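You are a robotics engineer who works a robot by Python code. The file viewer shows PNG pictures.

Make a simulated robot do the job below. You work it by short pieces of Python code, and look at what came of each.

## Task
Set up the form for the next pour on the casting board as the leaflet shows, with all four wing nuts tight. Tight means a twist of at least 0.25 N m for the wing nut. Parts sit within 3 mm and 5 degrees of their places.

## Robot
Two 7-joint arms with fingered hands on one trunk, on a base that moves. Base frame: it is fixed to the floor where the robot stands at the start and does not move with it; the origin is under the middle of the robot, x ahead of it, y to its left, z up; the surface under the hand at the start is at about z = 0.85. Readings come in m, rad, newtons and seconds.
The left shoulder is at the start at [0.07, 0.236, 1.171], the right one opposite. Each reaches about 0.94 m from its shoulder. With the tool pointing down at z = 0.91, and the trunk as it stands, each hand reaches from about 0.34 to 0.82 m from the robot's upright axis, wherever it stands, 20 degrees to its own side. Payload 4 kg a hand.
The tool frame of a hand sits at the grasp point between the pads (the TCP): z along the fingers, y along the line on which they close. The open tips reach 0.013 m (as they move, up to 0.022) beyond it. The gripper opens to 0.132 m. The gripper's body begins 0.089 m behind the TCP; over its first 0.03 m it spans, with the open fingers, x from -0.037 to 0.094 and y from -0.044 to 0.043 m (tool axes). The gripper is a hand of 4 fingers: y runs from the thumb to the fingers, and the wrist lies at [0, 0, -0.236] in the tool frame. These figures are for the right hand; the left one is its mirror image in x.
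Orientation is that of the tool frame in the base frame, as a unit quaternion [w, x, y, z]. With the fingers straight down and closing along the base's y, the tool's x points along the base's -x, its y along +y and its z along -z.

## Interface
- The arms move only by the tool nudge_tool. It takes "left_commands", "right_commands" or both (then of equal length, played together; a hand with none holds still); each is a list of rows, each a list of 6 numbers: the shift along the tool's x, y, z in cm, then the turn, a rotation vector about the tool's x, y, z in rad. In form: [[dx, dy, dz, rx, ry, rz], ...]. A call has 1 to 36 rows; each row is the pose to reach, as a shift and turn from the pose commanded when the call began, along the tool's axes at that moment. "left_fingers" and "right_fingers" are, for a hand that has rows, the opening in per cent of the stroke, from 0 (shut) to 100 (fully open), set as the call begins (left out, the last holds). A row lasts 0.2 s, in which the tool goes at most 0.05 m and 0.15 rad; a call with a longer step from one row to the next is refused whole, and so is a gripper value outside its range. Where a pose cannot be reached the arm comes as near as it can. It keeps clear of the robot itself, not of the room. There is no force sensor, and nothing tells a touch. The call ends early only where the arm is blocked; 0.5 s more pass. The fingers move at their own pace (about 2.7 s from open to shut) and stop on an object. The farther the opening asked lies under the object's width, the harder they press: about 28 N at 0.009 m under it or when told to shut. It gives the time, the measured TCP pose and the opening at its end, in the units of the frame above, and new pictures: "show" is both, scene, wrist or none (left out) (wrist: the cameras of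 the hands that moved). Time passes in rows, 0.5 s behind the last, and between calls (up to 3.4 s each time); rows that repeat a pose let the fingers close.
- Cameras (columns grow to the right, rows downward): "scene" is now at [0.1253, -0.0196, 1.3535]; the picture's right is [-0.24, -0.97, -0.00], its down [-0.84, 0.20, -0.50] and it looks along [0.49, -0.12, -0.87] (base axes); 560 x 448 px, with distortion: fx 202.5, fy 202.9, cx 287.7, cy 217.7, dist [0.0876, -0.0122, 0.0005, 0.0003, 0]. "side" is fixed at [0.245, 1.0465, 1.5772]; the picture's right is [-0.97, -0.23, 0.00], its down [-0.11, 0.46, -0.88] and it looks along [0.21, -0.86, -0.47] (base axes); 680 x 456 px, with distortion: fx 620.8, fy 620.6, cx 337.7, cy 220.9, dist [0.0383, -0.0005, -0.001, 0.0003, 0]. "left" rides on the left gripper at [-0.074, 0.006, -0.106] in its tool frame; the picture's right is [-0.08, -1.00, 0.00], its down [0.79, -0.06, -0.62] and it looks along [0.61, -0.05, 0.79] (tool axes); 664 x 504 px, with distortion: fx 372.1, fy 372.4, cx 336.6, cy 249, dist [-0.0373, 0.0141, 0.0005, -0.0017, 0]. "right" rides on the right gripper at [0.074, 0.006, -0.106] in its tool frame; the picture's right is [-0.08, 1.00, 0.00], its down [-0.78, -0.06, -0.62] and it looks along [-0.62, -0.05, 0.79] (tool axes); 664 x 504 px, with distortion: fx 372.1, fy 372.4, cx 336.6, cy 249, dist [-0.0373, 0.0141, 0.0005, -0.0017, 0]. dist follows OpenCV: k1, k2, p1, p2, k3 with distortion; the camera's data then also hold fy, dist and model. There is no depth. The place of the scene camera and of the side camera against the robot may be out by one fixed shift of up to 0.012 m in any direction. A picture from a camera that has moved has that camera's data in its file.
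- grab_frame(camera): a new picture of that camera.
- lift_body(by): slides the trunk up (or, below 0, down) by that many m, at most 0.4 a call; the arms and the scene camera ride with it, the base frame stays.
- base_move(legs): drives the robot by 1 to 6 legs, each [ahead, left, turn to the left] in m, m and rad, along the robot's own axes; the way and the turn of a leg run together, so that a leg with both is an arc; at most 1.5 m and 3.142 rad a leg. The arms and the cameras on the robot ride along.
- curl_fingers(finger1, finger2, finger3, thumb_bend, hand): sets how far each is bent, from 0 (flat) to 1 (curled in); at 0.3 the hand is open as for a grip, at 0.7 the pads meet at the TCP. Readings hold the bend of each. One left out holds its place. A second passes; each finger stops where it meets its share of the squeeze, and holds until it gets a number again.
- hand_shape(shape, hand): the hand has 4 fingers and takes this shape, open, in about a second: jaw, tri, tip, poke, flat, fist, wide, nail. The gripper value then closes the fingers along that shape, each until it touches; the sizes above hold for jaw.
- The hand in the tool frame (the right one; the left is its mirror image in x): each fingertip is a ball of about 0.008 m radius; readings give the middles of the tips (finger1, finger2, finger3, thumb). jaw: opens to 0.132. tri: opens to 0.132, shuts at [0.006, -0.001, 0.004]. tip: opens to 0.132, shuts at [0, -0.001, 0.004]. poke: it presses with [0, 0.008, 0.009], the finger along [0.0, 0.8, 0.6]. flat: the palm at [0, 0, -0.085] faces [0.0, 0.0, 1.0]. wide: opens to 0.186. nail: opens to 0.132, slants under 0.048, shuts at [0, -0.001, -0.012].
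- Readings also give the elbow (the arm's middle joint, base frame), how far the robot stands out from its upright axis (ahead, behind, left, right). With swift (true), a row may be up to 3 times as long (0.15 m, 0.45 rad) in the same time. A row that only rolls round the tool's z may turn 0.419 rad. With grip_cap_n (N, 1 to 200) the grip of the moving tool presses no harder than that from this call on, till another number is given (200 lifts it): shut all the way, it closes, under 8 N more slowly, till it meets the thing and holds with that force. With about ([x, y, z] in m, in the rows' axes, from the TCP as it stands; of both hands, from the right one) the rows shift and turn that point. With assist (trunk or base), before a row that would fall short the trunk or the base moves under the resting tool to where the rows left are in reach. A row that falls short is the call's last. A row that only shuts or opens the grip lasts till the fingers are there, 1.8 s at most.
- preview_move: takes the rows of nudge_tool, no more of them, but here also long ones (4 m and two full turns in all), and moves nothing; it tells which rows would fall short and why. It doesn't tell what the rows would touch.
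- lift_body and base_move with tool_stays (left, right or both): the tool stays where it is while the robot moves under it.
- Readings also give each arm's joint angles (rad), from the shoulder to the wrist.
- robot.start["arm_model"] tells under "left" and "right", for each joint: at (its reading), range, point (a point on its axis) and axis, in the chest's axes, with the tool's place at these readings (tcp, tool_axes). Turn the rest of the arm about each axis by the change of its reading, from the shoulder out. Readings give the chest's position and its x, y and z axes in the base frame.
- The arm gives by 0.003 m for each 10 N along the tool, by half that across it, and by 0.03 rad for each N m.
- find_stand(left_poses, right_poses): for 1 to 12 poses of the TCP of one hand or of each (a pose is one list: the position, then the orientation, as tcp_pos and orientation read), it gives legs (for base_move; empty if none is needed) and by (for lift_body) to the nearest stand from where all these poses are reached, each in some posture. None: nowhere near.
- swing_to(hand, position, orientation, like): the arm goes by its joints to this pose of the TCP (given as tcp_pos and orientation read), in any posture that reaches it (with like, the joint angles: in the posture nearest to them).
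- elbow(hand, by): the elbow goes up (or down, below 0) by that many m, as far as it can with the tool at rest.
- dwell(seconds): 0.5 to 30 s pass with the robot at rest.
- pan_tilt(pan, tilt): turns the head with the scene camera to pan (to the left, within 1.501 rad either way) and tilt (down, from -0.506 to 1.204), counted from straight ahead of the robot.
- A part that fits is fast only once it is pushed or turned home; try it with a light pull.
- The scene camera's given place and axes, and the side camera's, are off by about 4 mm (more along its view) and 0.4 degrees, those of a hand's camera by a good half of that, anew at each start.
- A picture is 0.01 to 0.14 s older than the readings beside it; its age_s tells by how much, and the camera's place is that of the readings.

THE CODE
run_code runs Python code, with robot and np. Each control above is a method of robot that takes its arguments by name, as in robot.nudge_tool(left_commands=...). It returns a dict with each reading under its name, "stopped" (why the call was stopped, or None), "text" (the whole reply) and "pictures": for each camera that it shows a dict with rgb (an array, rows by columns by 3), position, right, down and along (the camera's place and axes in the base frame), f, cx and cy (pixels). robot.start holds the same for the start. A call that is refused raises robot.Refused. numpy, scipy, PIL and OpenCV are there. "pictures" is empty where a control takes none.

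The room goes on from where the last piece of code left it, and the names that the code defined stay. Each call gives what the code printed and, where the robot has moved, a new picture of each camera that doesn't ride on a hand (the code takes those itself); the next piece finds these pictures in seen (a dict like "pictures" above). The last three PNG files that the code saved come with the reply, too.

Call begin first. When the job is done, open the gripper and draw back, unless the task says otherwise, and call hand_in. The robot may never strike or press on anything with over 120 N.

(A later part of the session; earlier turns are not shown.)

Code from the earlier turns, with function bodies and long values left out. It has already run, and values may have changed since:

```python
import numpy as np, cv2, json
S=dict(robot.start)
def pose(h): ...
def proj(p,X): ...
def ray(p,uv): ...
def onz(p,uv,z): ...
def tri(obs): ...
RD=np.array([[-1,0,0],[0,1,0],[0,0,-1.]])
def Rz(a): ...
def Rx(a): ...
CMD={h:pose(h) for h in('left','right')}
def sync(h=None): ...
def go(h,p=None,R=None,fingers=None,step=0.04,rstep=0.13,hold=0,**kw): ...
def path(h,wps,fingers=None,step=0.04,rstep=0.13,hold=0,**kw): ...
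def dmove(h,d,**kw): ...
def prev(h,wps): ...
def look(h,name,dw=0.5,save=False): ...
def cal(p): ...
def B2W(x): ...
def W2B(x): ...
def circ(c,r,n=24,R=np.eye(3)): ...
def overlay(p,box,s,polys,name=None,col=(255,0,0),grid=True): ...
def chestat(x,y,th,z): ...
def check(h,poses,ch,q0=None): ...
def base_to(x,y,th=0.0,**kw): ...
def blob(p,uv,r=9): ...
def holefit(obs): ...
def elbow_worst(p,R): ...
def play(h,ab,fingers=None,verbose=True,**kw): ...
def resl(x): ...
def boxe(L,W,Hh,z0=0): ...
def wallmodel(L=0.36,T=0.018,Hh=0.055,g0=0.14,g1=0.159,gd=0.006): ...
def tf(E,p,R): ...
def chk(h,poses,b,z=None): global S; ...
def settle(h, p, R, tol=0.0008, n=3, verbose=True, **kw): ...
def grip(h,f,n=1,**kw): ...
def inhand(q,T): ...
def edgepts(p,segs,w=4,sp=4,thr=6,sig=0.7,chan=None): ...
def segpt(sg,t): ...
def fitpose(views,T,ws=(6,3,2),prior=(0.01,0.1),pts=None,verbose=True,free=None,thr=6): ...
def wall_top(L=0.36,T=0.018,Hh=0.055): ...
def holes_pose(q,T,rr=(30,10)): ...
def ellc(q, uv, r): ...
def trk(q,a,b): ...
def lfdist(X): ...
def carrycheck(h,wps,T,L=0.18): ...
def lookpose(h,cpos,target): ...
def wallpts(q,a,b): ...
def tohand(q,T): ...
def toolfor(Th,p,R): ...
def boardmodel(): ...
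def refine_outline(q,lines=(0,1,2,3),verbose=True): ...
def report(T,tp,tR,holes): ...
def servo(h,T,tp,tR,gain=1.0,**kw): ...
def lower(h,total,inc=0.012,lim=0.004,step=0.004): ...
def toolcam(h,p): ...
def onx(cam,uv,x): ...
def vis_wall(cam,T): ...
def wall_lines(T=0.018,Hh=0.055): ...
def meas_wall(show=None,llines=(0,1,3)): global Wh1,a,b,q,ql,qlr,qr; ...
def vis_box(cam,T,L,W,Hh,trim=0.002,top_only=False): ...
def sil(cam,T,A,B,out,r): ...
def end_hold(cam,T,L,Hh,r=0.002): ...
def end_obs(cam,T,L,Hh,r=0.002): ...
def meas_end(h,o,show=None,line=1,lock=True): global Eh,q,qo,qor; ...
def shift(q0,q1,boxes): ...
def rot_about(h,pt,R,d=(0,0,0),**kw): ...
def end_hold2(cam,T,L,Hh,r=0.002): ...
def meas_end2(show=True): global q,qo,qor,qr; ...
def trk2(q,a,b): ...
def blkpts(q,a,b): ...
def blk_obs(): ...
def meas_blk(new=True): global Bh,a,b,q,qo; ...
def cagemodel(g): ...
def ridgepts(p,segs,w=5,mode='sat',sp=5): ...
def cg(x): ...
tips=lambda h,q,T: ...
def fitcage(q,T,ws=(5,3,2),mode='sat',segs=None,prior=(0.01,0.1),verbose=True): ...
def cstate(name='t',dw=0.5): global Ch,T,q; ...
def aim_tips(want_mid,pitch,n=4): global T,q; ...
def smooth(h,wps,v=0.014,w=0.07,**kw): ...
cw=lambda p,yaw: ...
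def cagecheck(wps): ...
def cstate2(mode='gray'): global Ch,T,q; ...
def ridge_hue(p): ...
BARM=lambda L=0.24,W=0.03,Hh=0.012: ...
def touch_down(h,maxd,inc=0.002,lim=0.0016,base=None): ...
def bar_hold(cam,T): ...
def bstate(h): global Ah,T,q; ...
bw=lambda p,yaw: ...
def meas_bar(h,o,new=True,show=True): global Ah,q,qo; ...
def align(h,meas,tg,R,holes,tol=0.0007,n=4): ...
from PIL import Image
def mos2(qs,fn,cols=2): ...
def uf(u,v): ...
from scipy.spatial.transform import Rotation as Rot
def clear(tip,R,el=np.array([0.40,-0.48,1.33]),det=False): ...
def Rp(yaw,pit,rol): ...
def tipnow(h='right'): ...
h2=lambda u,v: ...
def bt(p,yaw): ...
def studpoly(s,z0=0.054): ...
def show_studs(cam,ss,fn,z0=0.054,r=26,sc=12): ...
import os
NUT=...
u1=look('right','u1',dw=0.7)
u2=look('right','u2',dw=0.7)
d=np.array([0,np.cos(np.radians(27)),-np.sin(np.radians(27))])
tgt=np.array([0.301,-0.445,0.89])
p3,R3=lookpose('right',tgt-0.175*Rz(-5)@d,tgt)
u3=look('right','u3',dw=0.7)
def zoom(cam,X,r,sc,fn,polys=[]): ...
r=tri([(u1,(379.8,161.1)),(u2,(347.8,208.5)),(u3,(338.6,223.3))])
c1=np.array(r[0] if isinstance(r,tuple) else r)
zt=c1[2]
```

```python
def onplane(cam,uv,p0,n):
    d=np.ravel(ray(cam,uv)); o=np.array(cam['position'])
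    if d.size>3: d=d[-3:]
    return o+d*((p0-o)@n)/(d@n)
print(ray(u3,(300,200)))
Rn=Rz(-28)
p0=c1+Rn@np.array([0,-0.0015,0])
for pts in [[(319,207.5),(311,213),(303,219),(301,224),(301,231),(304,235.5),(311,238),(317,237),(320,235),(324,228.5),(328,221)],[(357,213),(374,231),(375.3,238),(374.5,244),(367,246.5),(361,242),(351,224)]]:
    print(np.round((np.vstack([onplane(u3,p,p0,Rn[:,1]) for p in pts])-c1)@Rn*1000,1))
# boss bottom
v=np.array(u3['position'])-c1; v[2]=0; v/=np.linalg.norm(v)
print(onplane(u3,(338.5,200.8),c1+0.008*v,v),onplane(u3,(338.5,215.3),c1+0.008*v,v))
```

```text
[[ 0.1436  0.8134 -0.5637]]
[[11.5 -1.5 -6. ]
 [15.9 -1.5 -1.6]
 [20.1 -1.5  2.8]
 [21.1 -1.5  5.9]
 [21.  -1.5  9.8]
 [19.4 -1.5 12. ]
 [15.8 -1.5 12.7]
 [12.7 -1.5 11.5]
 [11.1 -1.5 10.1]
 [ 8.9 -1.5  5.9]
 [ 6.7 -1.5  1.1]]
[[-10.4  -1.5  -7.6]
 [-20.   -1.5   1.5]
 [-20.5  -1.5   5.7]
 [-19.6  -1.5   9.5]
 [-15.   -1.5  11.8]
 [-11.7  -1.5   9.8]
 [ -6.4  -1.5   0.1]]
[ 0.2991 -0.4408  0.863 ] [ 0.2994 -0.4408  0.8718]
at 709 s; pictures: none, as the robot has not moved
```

```python
WO=np.array([(8,0.5),(10.4,1.8),(15.9,7.2),(20,11.3),(20.8,15),(20.4,18.6),(18.6,20.6),(15.4,21.4),(12.6,20.5),(11.2,19),(8.9,14.9),(6.2,9)])/1000
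def nutpolys():
    E=[circ(np.array([0,0,0.009]),0.008),circ(np.array([0,0,0.009]),0.00425),circ(np.array([0,0,0.0]),0.008)]
    for s in (-1,1):
        for y in (-0.0015,0.0015):
            E.append(np.c_[s*WO[:,0],np.full(len(WO),y),WO[:,1]])
    return E
NE=nutpolys()
# boss-top centres and wing roots in u1 (2x picture coords)
N1=[(760,322),(524.5,341),(296,357),(79,374)]
NC=[onz(u1,h2(*p),0.8715)[0] for p in N1]
print(np.round(NC,4), onz(u2,h2(677.5,168),0.8715))
tops=[((792,271),(745,385)),((511,282),(524,400)),((240,305),(304,408)),(None,(99,432))]
for c,(a,b) in zip(NC,tops):
    B=onz(u1,h2(*b),0.8838)[0]; A=onz(u1,h2(*a),0.8838)[0] if a else c
    print(np.degrees(np.arctan2(B[1]-A[1],B[0]-A[0])),np.linalg.norm((B-A)[:2]))
T1=(np.array([c1[0],c1[1],0.8625]),Rz(-28))
zoom(u3,NUT[0],56,8,'z3.png',tf(NE,*T1))
go('right',np.array([0.29,-0.43,0.93]),Rz(30)@RD)
go('right',np.array([0.2888,-0.427,0.92]),Rz(-28)@RD)
grip('right',0,n=2,grip_cap_n=10)
qs=look('right','s0')
Image.fromarray(qs['rgb']).resize((1328,1008),Image.LANCZOS).save('s0.png')
```

```text
[[ 0.299  -0.4331  0.8715]
 [ 0.2943 -0.4932  0.8715]
 [ 0.2886 -0.5533  0.8715]
 [ 0.2833 -0.6131  0.8715]] [[ 0.2951 -0.4923  0.8715]]
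-26.35134692503199 0.030537418542951427
-10.879546378220516 0.030870030263279835
3.8624786446657677 0.028609193722619185
27.94541338269797 0.013110160498960053
right at [0.2922, -0.4289, 0.9308] err [2.2 1.1 0.8] [ 0.06 -0.22  0.13] w 0.0984 t 711.2
right at [0.2902, -0.4262, 0.9211] err [1.4 0.8 1.1] [ 0.11 -0.03 -0.02] w 0.0984 t 713.3
grip None 0.0 [0.72, 0.71, 0.72, 0.7] [[23.3, 2.7, 5.5], [0.4, 5.8, 5.8], [-23.1, 3.8, 4.3], [-0.4, -9.4, 3.8]] (array([1.6, 0.9, 0.9]), array([ 0.11, -0.03,  0.12]))
at 718 s; pictures: scene, side, z3.png, s0.png
```

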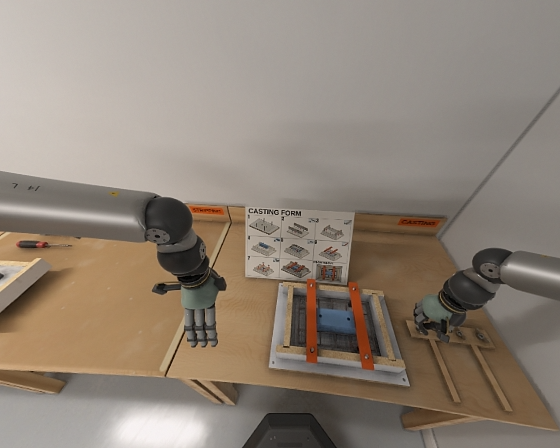

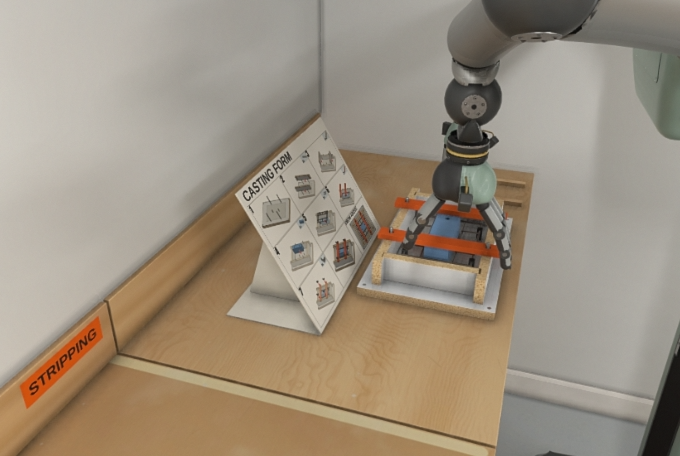

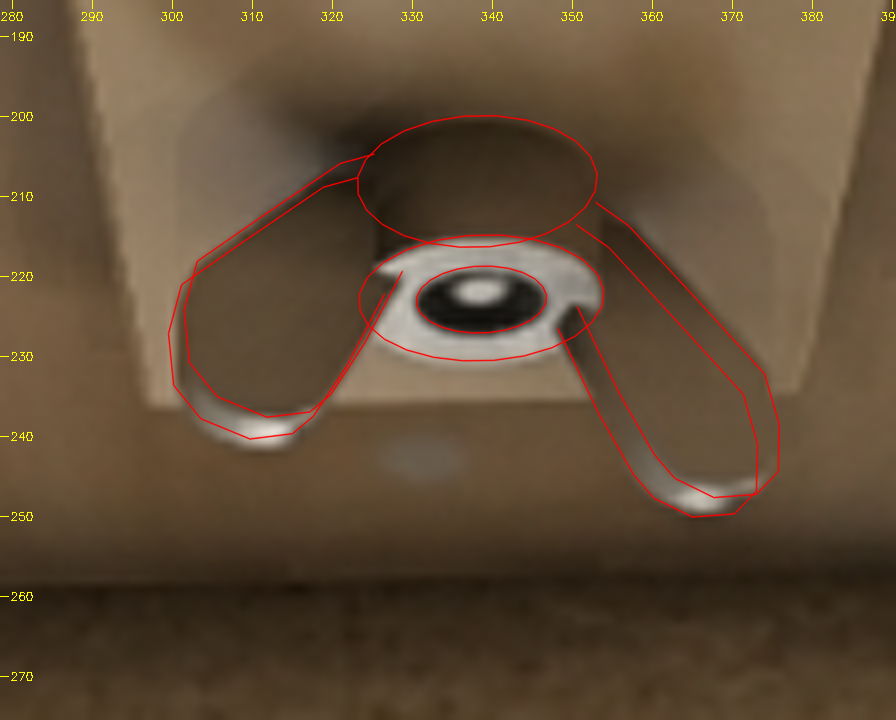

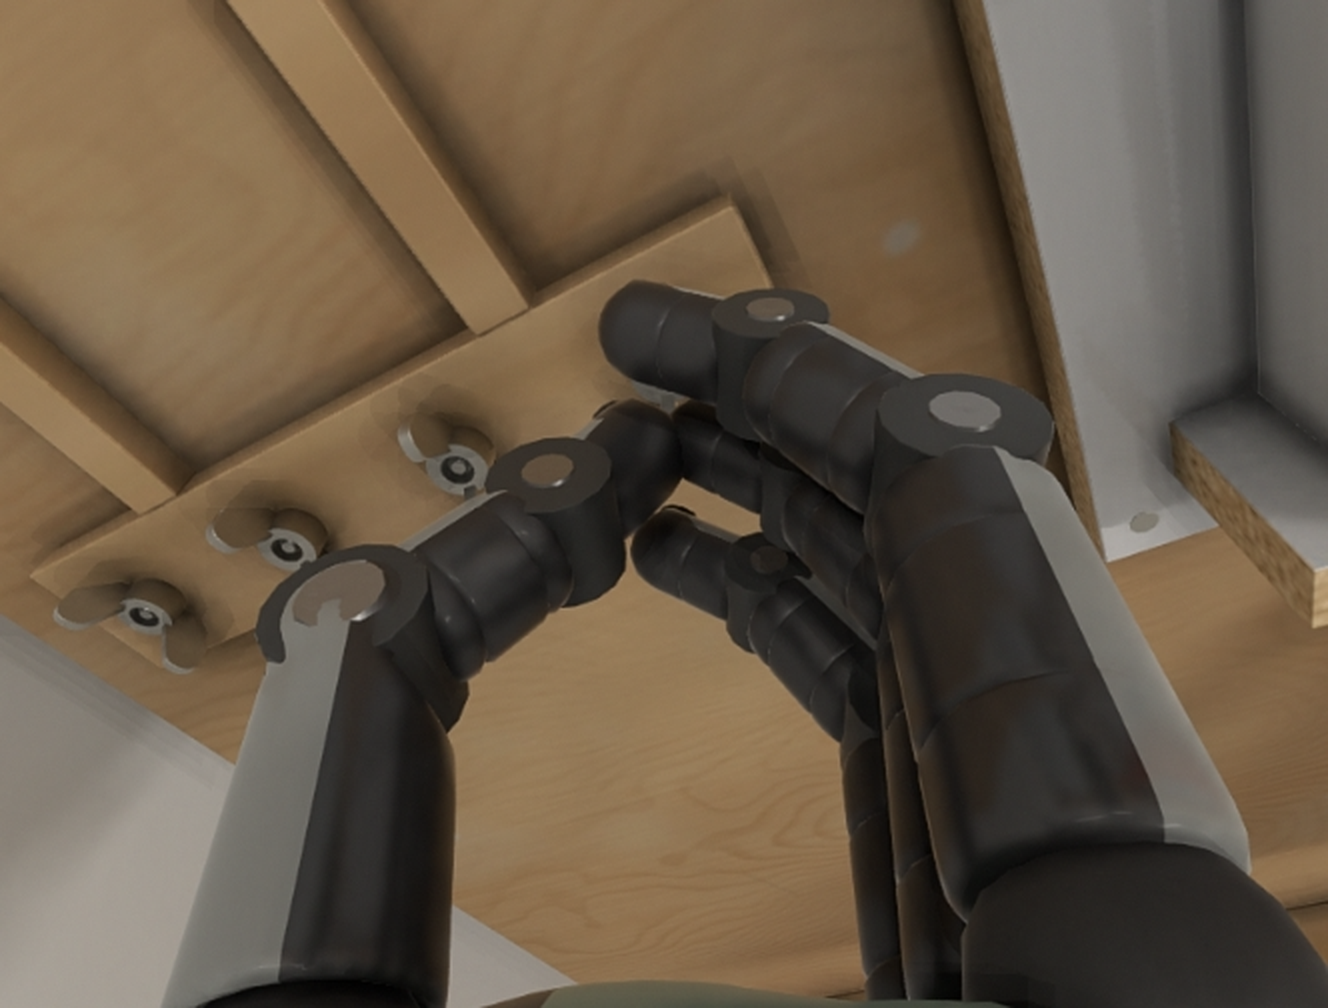

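```python
grip('right',14,n=2)
def nutgrip(c,psi,r=0.012,zc=0.015,roll=-4):
    R=Rz(psi)@RD@Rx(roll)
    pinch=np.array(c)+Rz(psi)@np.array([-r,0,zc])
    return pinch-R@np.array([0,-0.0013,0.0046]),R
b1=np.array([0.2995,-0.4329,0.8625])
pg,Rg=nutgrip(b1,-27.5); print(pg)
settle('right',pg+np.array([0,0,0.018]),Rg)
qa=look('right','s1')
go('right',CMD['right'][0]+np.array([0,0,-0.018]),CMD['right'][1],step=0.004)
settle('right',pg,Rg,tol=0.0007)
qb=look('right','s2')
print(S['right_fingertips'])
T1=(b1,Rz(-27.5))
def z2(cams,X,r,sc,fn,polys):
    ims=[]
    for i,cam in enumerate(cams):
        zoom(cam,X,r,sc,'_z.png',polys[i] if isinstance(polys,tuple) else polys); ims.append(Image.open('_z.png').copy())
    os.remove('_z.png')
    M=Image.new('RGB',(sum(i.size[0] for i in ims),max(i.size[1] for i in ims))); x=0
    for im in ims: M.paste(im,(x,0)); x+=im.size[0]
    M.save(fn)
z2([qa,qb],b1+np.array([0,0,0.012]),85,4,'z.png',tf(NE,*T1))
```

```text
grip None 0.0178 [0.64, 0.65, 0.64, 0.65] [[22.9, 17.0, 5.4], [0.1, 17.5, 5.5], [-22.9, 16.9, 5.1], [-0.1, -19.4, 3.6]] (array([1.6, 0.9, 0.9]), array([ 0.11, -0.03,  0.12]))
[ 0.2893 -0.4265  0.8822]
 settle [ -1.5  -0.3 -20.3] [ 3.31 -1.79  0.45]
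 settle [-0.5 -0.  -5.5] [ 1.07 -0.18  0.41]
 settle [-0.3 -0.5 -0.6] [ 0.03 -0.34 -0.1 ]
 settle [-0.7 -0.5  0.4] [ 0.03  0.2  -0.1 ]
right at [0.2876, -0.4246, 0.8816] err [0.6 3.  0.7] [-0.03 -0.21 -0.05] w 0.0178 t 725.2
 settle [ 0.8 -1.8  0.9] [-0.05  0.15 -0.12]
 settle [-0.5  0.1  0.4] [-0.08  0.17 -0.14]
 settle [ 0.4  0.6 -0.6] [-0.03  0.15 -0.14]
 settle [-0.1 -0.5 -0.6] [-0.14 -0.49  0.31]
[[0.0229, 0.017, 0.0054], [0.0001, 0.0175, 0.0055], [-0.0229, 0.0169, 0.0051], [-0.0001, -0.0194, 0.0036]]
at 729 s; pictures: scene, side, z.png
```

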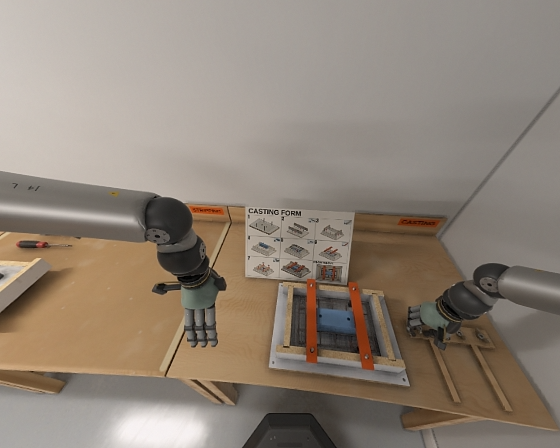

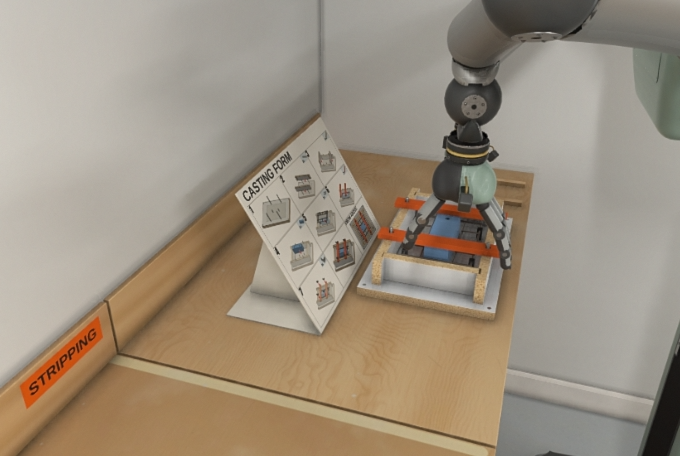

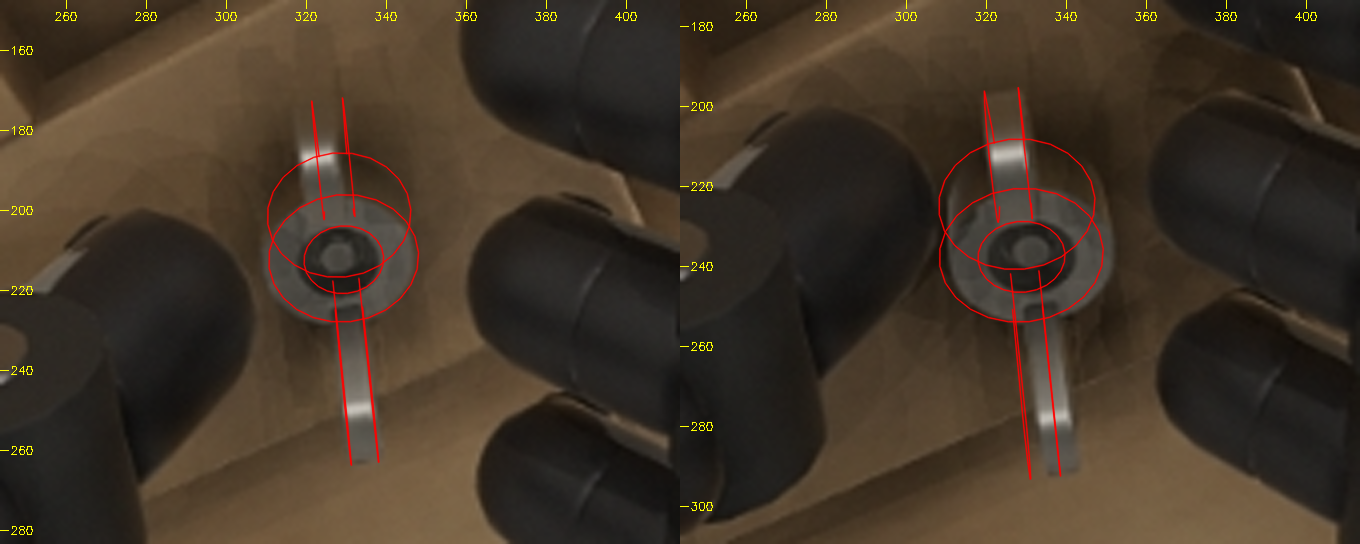

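```python
grip('right',0,n=2,grip_cap_n=15)
qa=look('right','s3')
dmove('right',[0,0,0.008],step=0.004,verbose=False)
qb=look('right','s4')
print(S['right_fingertips'],S['right_gripper_width'],pose('right')[0])
z2([qa,qb],b1+np.array([0,0,0.015]),85,4,'z.png',[])
```

```text
grip None 0.0 [0.74, 0.69, 0.72, 0.71] [[23.2, -2.4, 2.4], [0.1, 8.7, 5.8], [-23.2, 3.4, 3.9], [0.4, -7.9, 1.6]] (array([0.6, 1.6, 1.5]), array([ 0.3 ,  0.21, -0.18]))
[[0.0227, -0.003, 0.0014], [0.0003, 0.0093, 0.0051], [-0.0232, 0.0034, 0.0039], [0.0004, -0.0079, 0.0016]] 0.0 [ 0.2889 -0.4259  0.8897]
at 733 s; pictures: scene, side, z.png
```

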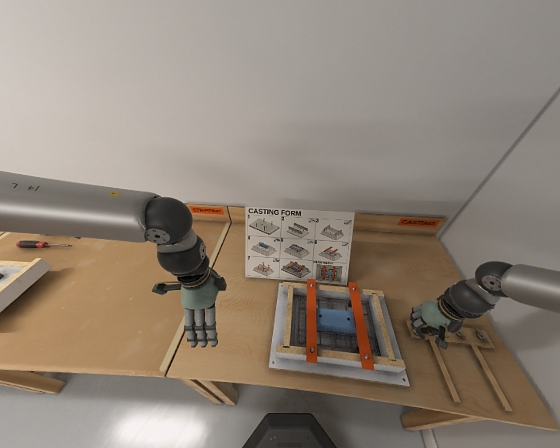

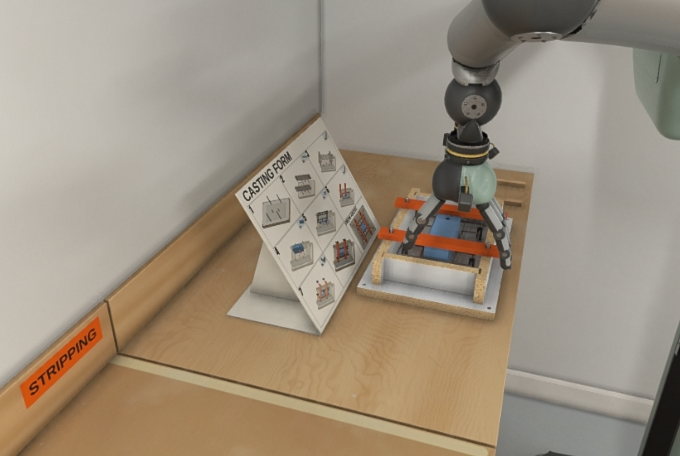

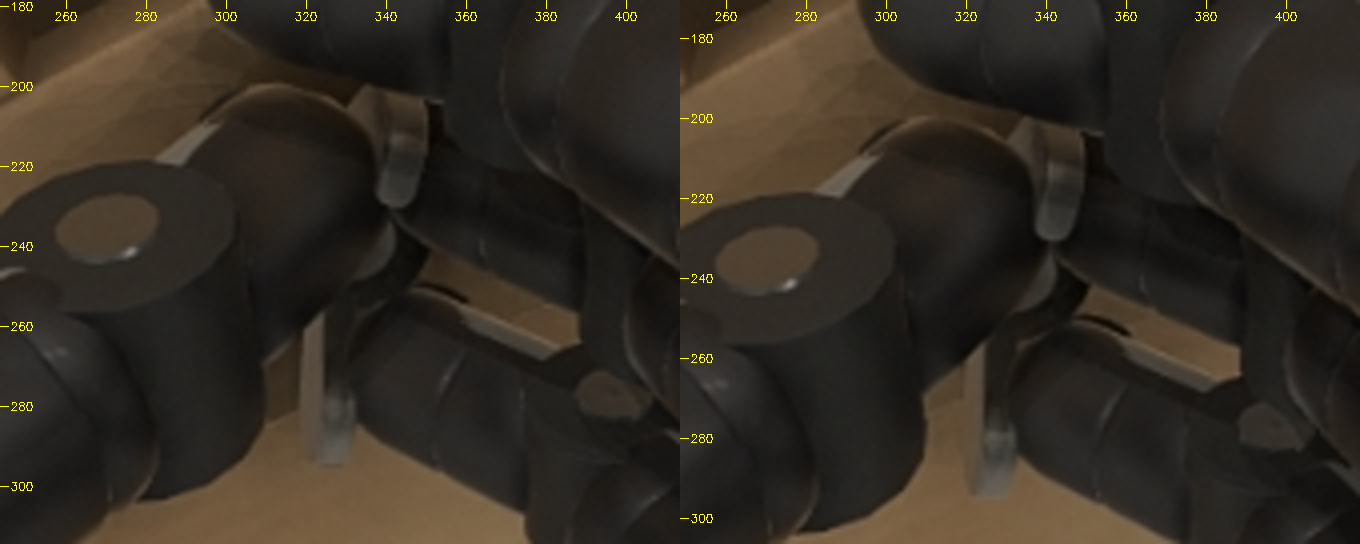

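```python
dmove('right',[0,0,0.03],step=0.008,verbose=False)
go('right',np.array([0.30,-0.345,0.975]),Rz(-5)@RD@Rx(-4),step=0.02)
def obspose(X,dist=0.22,el=20,az=85):
    d=np.array([np.cos(np.radians(az))*np.cos(np.radians(el)),np.sin(np.radians(az))*np.cos(np.radians(el)),np.sin(np.radians(el))])
    return lookpose('left',X+dist*d,X)
X=np.array([0.312,-0.345,0.963])
pO,RO=obspose(X,0.23,18); print(pO,RO.round(2))
for b in [(-0.117,0,0),(-0.117,-0.06,0)]: chk('left',[(pO,RO)],b)
print(prev('left',[(np.array([0.28,0.0,1.07]),RO),(pO,RO)])['text'])
```

```text
right at [0.3016, -0.3409, 0.9752] err [1.6 4.1 0.2] [ 0.13 -0.06  0.06] w 0.0 t 735.9
[ 0.3158 -0.2448  0.9872] [[-0.14 -0.99 -0.09]
 [-0.82  0.17 -0.55]
 [ 0.56 -0.   -0.83]]
(-0.117, 0, 0) [(0.38, 1.3, -0.6)] None
(-0.117, -0.06, 0) [(0.55, 1.5, -0.6)] None
every row is in reach
left fingertips at the last pose, as now bent (base frame): [[0.247, -0.216, 0.97], [0.244, -0.235, 0.983], [0.241, -0.254, 0.996], [0.392, -0.259, 0.984]]
every row is in reach
left fingertips at the last pose, as now bent (base frame): [[0.247, -0.216, 0.97], [0.244, -0.235, 0.983], [0.241, -0.254, 0.996], [0.392, -0.259, 0.984]]
at 736 s; pictures: scene, side
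```

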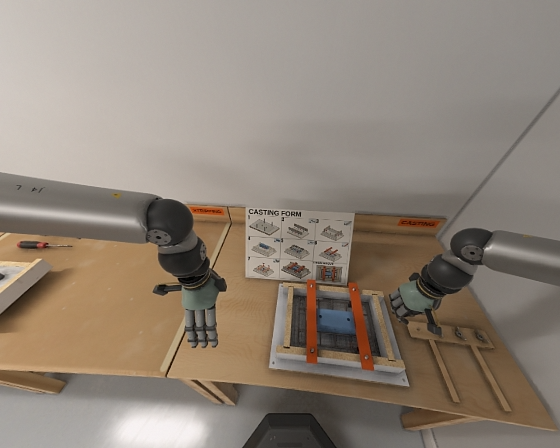

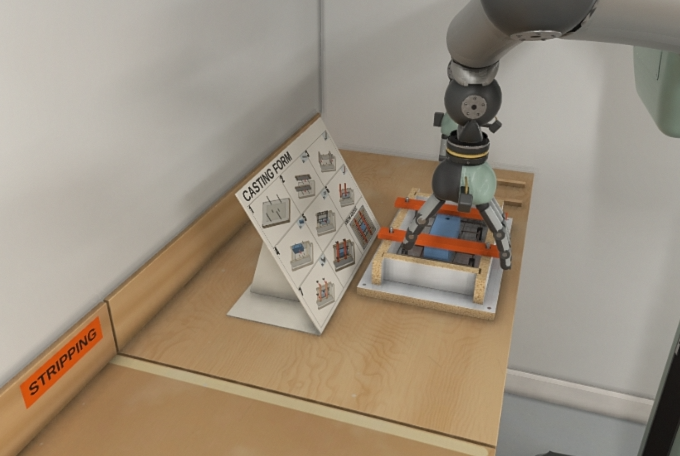

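```python
pO=pO+np.array([0,0.008,0.006])
path('left',[(np.array([0.28,0.0,1.07]),RO),(pO+np.array([0,0.05,0.03]),RO),(pO,RO)])
oa=look('left','oa',dw=0.7); ta=look('right','ta',dw=0.5)
go('right',CMD['right'][0],Rz(85)@RD@Rx(-4),rstep=0.14)
ob=look('left','ob',dw=0.7); tb=look('right','tb',dw=0.5)
print(S['right_fingertips'])
Xa=ta['tp']+ta['tR']@np.array([-0.012,0,0.008]); Xb=tb['tp']+tb['tR']@np.array([-0.012,0,0.008])
zoom(oa,Xa,60,9,'z1.png'); zoom(ob,Xb,60,9,'z2.png')
```

```text
left at [0.318, -0.2351, 0.991] err [ 2.2  1.7 -2.2] [ 0.1   0.21 -0.07] w 0.1321 t 739.5
right at [0.3027, -0.3448, 0.9749] err [ 2.7  0.2 -0.1] [ 0.07 -0.19  0.13] w 0.0 t 743.7
[[0.0227, -0.003, 0.0014], [0.0, 0.0075, 0.0054], [-0.0238, 0.004, 0.0048], [-0.0006, -0.0086, 0.0024]]
at 745 s; pictures: scene, side, z1.png, z2.png
```

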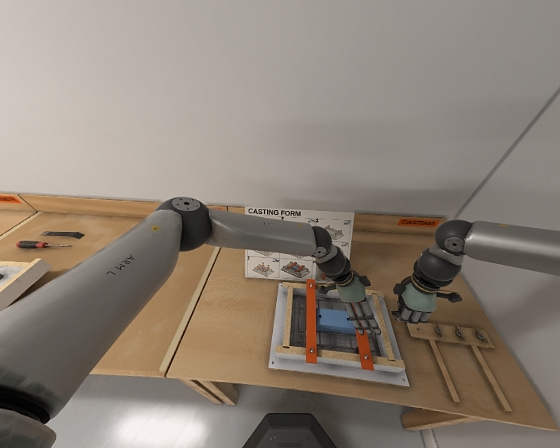

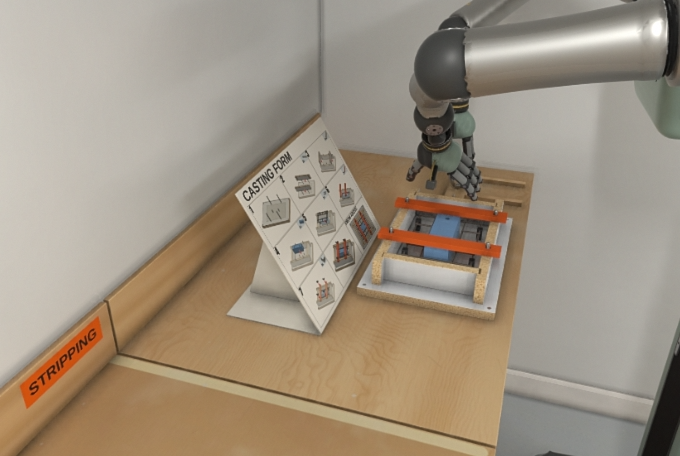

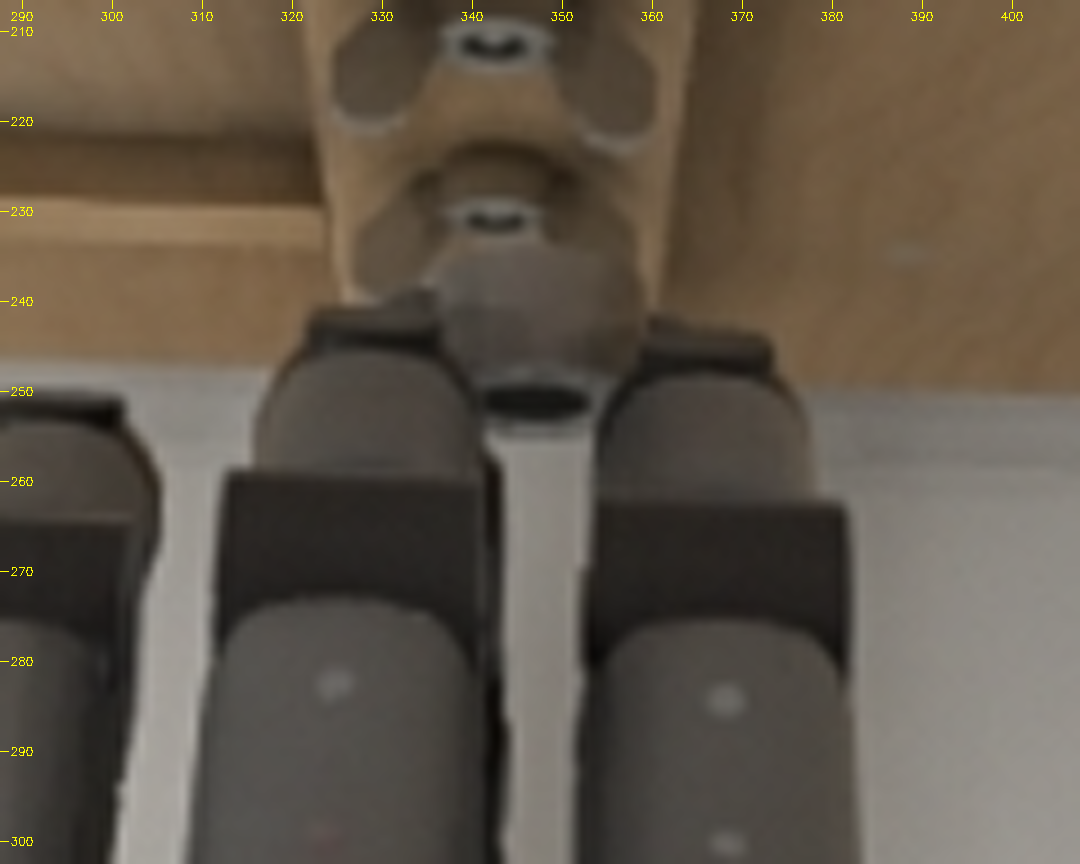

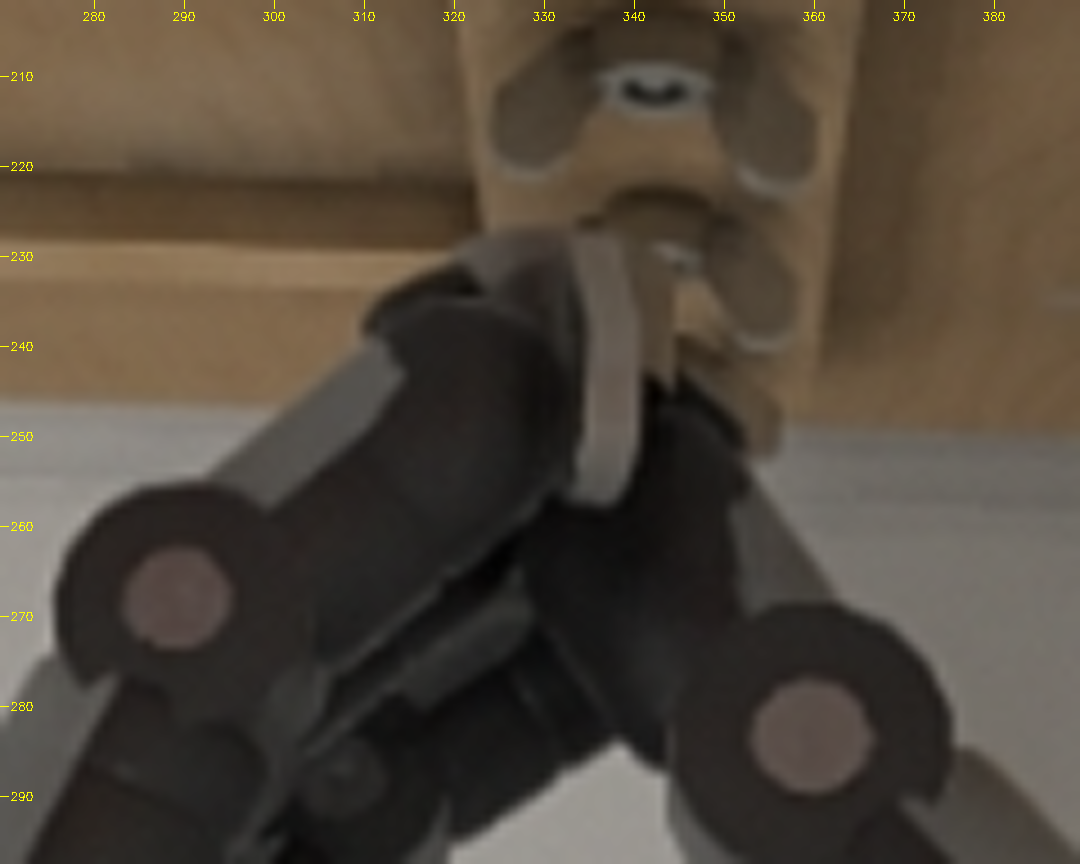

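```python
go('right',np.array([0.312,-0.345,1.05]),Rz(99)@RD@Rx(-4),step=0.02)
oa=look('left','oa',dw=0.7); ta=look('right','ta',dw=0.5)
go('right',CMD['right'][0],Rz(189)@RD@Rx(-4),rstep=0.14)
ob=look('left','ob',dw=0.7); tb=look('right','tb',dw=0.5)
print(S['right_fingertips'],S['right_joint angles'])
Xa=ta['tp']+ta['tR']@np.array([-0.012,0,0.008]); Xb=tb['tp']+tb['tR']@np.array([-0.012,0,0.008])
zoom(oa,Xa,50,11,'z1.png'); zoom(ob,Xb,50,11,'z2.png')
```

```text
right at [0.3123, -0.3448, 1.0511] err [0.3 0.2 1.1] [ 0.08 -0.17 -0.15] w 0.0 t 746.0
right at [0.3131, -0.3437, 1.0513] err [1.1 1.3 1.3] [ 0.35 -0.34  0.2 ] w 0.0 t 750.0
[[0.0227, -0.003, 0.0014], [0.0, 0.0075, 0.0054], [-0.0224, 0.0047, 0.0047], [-0.0006, -0.0086, 0.0024]] [1.843, 1.079, -2.128, 2.103, -1.278, -0.098, -2.313]
at 751 s; pictures: scene, side, z1.png, z2.png
```

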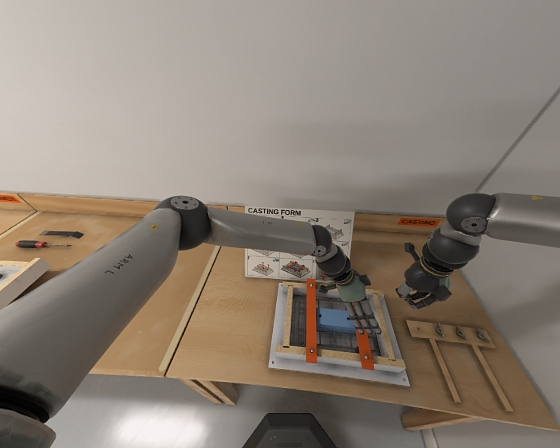

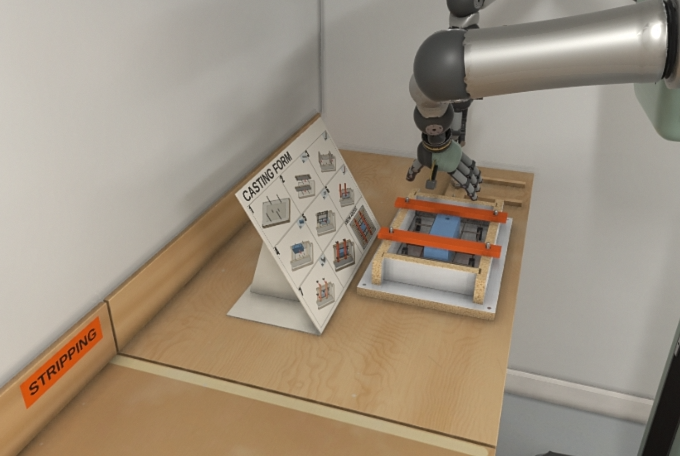

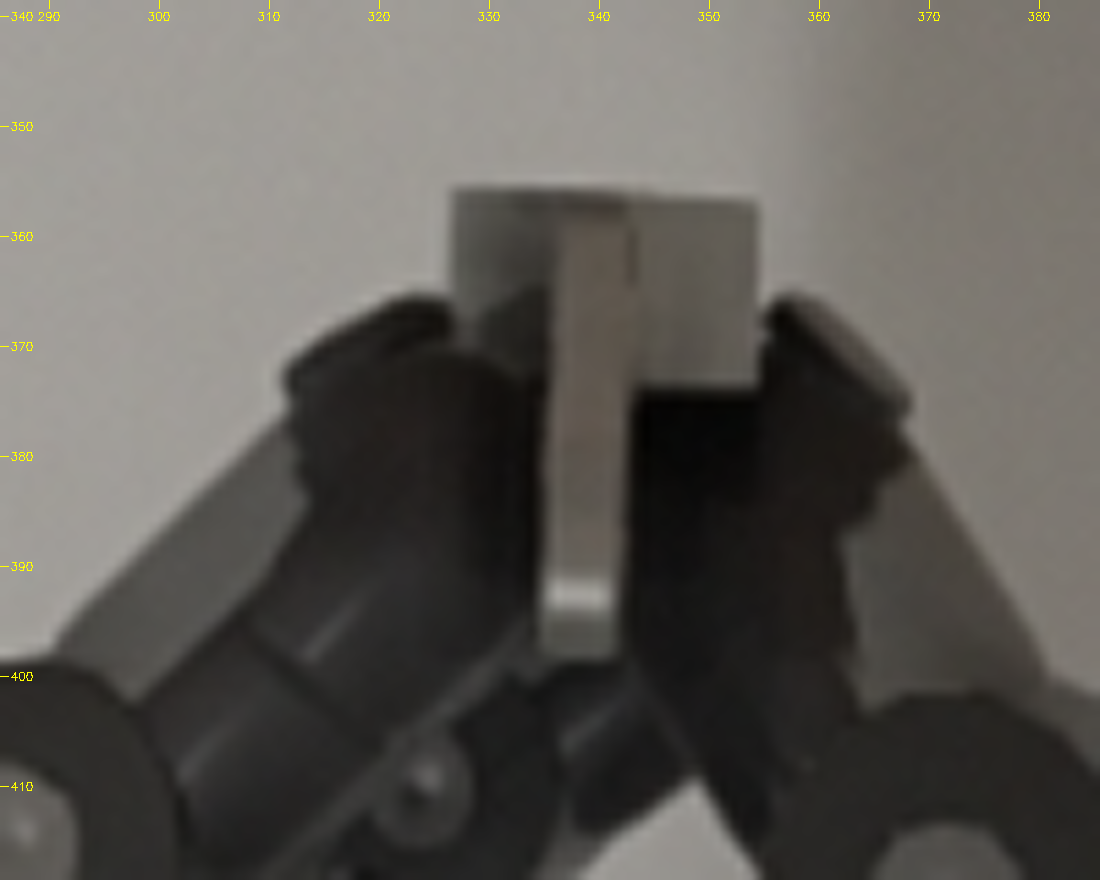

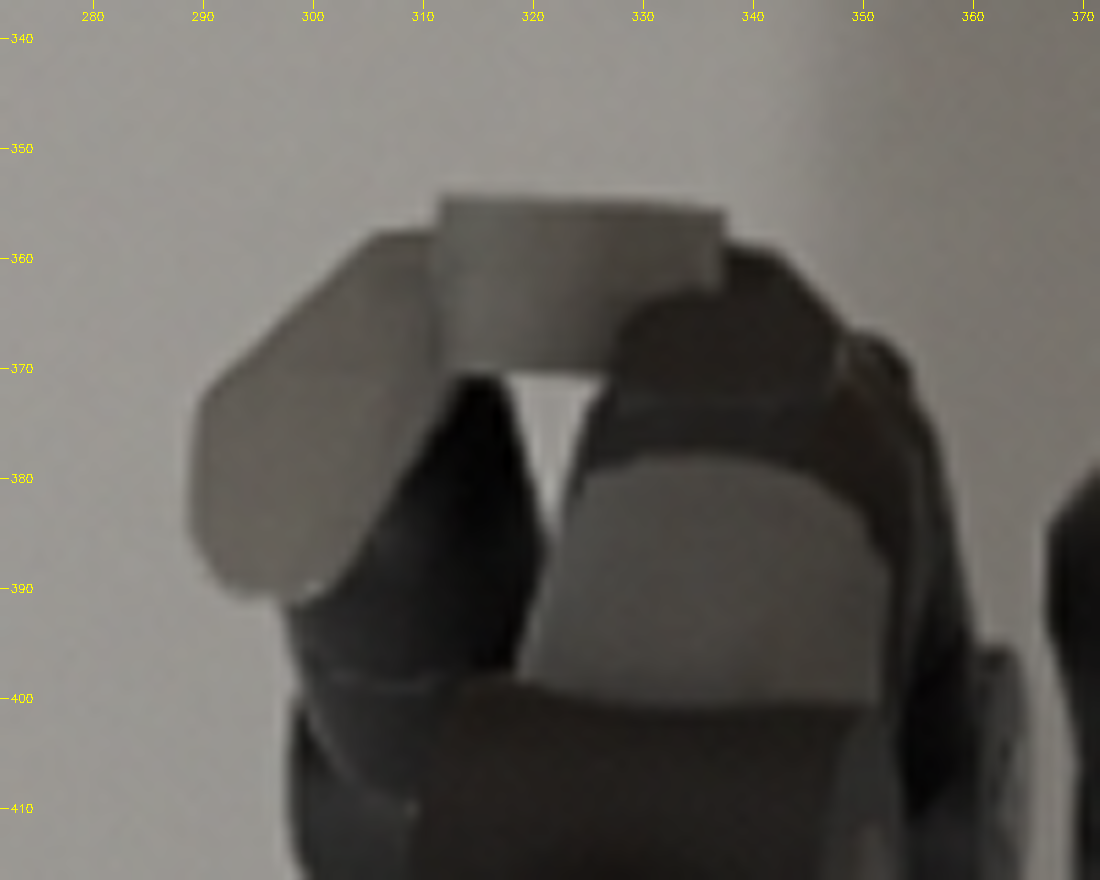

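```python
from scipy.optimize import least_squares
def nutT(x): return (x[:3]/1000, RD@Rot.from_rotvec(np.radians([x[3],x[4],0])).as_matrix()@Rz(x[5]))
def corner(cam,T,side,z=0.0):
    c=T[0]+T[1][:,2]*z; v=c-np.array(cam['position']); s=np.cross(v,T[1][:,2]); s/=np.linalg.norm(s)
    a=np.ravel(proj(cam,c+0.008*s)); b=np.ravel(proj(cam,c-0.008*s))
    return (a if (a[0]<b[0])==(side<0) else b)
def fitnut(obs,x0=(-12,-2,19.5,0,0,-14)):
    def res(x):
        Th=nutT(x); r=[]
        for cam,t,L in obs:
            T=(t['tp']+t['tR']@Th[0],t['tR']@Th[1])
            for kind,arg,uv,w in L:
                if kind=='c': e=corner(cam,T,arg)-np.array(uv,float)
                else: e=np.ravel(proj(cam,T[0]+T[1]@(np.array(arg)/1000)))-np.array(uv,float)
                r+=list(e*np.array(w))
        return np.array(r)
    s=least_squares(res,np.array(x0,float)); print(np.round(s.x,2),np.round(s.fun,1)); return nutT(s.x)
WO=np.array([(8,1.5),(11,1.5),(20.3,10.5),(21,14),(20.9,17.5),(19.3,20.8),(17,21.7),(13.5,21.3),(11.5,19),(6.4,9.5)])/1000
NE=nutpolys()
obs=[(oa,ta,[('c',-1,(326.6,355.6),(1,1)),('c',1,(354.6,356.9),(1,1)),('p',(17,0,21.7),(338.2,398.3),(1,0.3)),('p',(11,0,1.5),(339.8,358.5),(1,0.2))]),
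     (ob,tb,[('c',-1,(311.3,354.2),(1,1)),('c',1,(337.6,355.7),(1,1)),('p',(11,0,1.5),(305.8,357.6),(0.5,1)),('p',(-11,0,1.5),(342.3,359.3),(0.5,1))])]
Nh=fitnut(obs)
def nutW(t,Th=None):
    Th=Th or Nh
    return (t['tp']+t['tR']@Th[0],t['tR']@Th[1])
print(nutW(ta)[1][:,2],nutW(tb)[1][:,2])
zoom(oa,Xa,40,8,'z1.png',tf(NE,*nutW(ta))); zoom(ob,Xb,40,8,'z2.png',tf(NE,*nutW(tb))); zoom(tb,Xb,60,7,'z3.png',tf(NE,*nutW(tb)))
```

```text
[-10.79  -2.58  20.58  -3.43   0.07 -12.39] [-0.1 -0.2  0.1 -0.4 -0.1  0.2  0.1 -0.1 -0.2  0.6  0.   0.6  0.1 -0.4  0.1 -0.2]
[0.0066 0.0013 1.    ] [-0.0067  0.0037  1.    ]
at 751 s; pictures: z1.png, z2.png, z3.png
```

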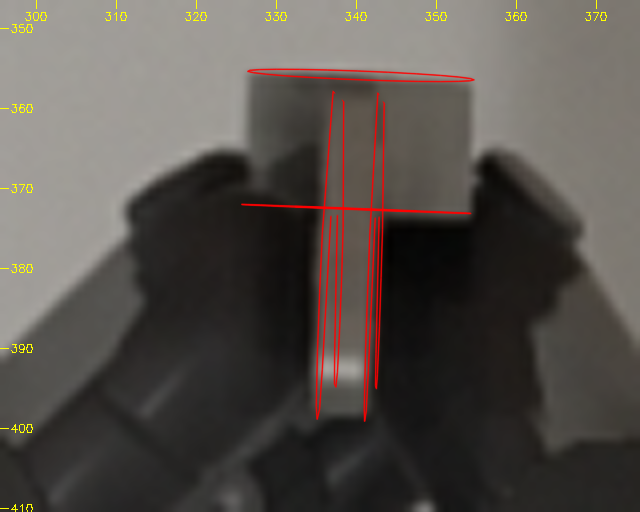

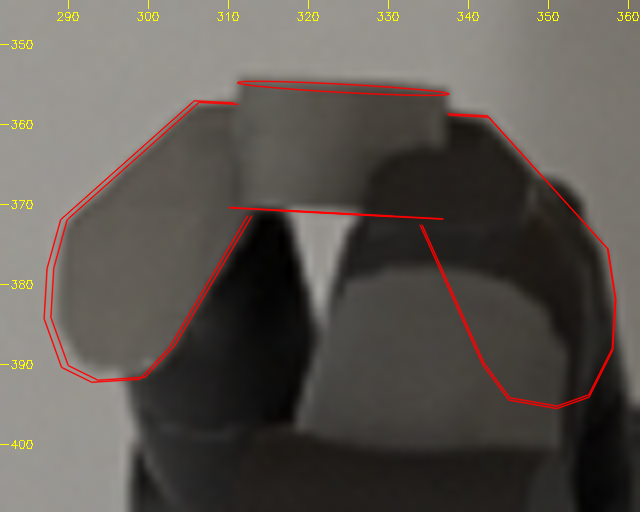

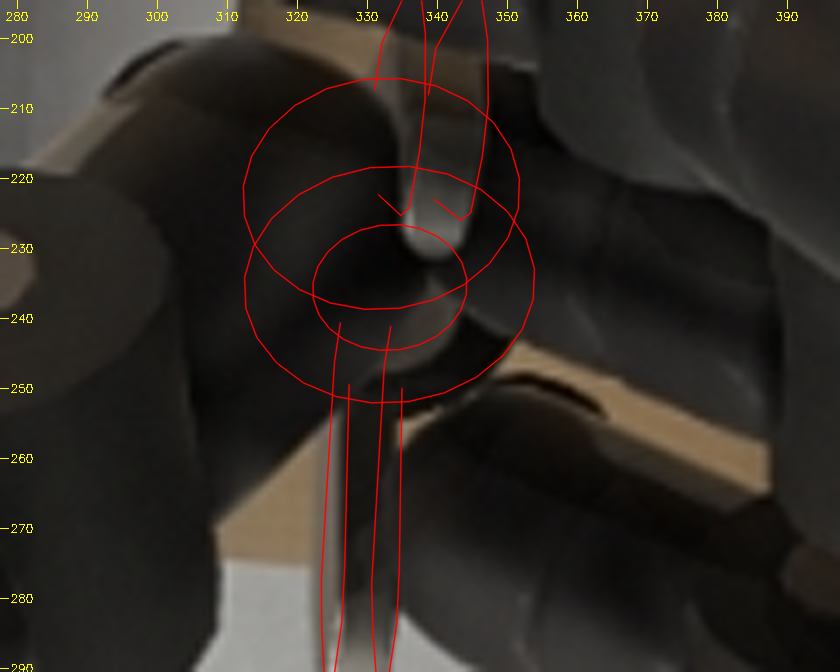

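```python
Nh=nutT(np.array([-11.6,-2.6,20.6,-3.5,0.1,-11.5]))
def stud(sx,sy,z=0.078): return B2W(np.array([0.099*sx,0.075*sy,z]))
def nt(p,yaw): return toolfor(Nh,np.array(p),Rz(yaw))
s1=stud(1,-1)+np.array([0.0003,0,0]); print(s1)
pO,RO=obspose(s1,0.225,20,az=92); print(pO)
path('left',[(pO+np.array([0,0.0,0.03]),RO),(pO,RO)])
print(prev('right',[nt(s1+np.array([0,0,0.03]),182),nt(s1+np.array([0,0,0.012]),200)])['text'])
smooth('right',[nt(s1+np.array([-0.02,-0.04,0.05]),182),nt(s1+np.array([0,0,0.012]),182)],v=0.02)
settle('right',*nt(s1+np.array([0,0,0.012]),182))
def both():
    global oa,ta
    oa=look('left','oa',dw=0.6); ta=look('right','ta',dw=0.5)
both()
print(S['right_joint angles'],S['right_fingertips'])
def studE(s): return [circ(s,0.003),circ(s-np.array([0,0,0.001]),0.004),circ(s-np.array([0,0,0.012]),0.004)]
zoom(oa,s1+np.array([0,0,0.008]),50,10,'z1.png',tf(NE,*nutW(ta))+studE(s1)); zoom(ta,s1,70,7,'z2.png',tf(NE,*nutW(ta))+studE(s1))
```

```text
[ 0.3948 -0.2299  0.946 ]
[ 0.3867 -0.1355  0.972 ]
left at [0.3871, -0.1369, 0.9724] err [ 0.4 -1.4  0.4] [ 0.23  0.03 -0.04] w 0.1321 t 752.8
every row is in reach
right fingertips at the last pose, as now bent (base frame): [[0.424, -0.21, 0.978], [0.41, -0.231, 0.975], [0.389, -0.241, 0.975], [0.402, -0.218, 0.976]]
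every row is in reach
right fingertips at the last pose, as now bent (base frame): [[0.424, -0.21, 0.978], [0.41, -0.231, 0.975], [0.389, -0.241, 0.975], [0.402, -0.218, 0.976]]
right at [0.4062, -0.2284, 0.9798] err [-0.3  0.1  1.1] [-0.06 -0.04 -0.06] w 0.0 t 755.5
 settle [-0.8 -1.  -0.9] [-0.08  0.03  0.14]
 settle [-0.   0.3 -0.4] [-0.02  0.05  0.11]
[1.611, 0.614, -2.066, 1.686, -1.141, -0.065, -2.313] [[0.0227, -0.003, 0.0014], [0.0, 0.0075, 0.0054], [-0.0224, 0.0047, 0.0047], [-0.0006, -0.0086, 0.0024]]
at 758 s; pictures: scene, side, z1.png, z2.png
```

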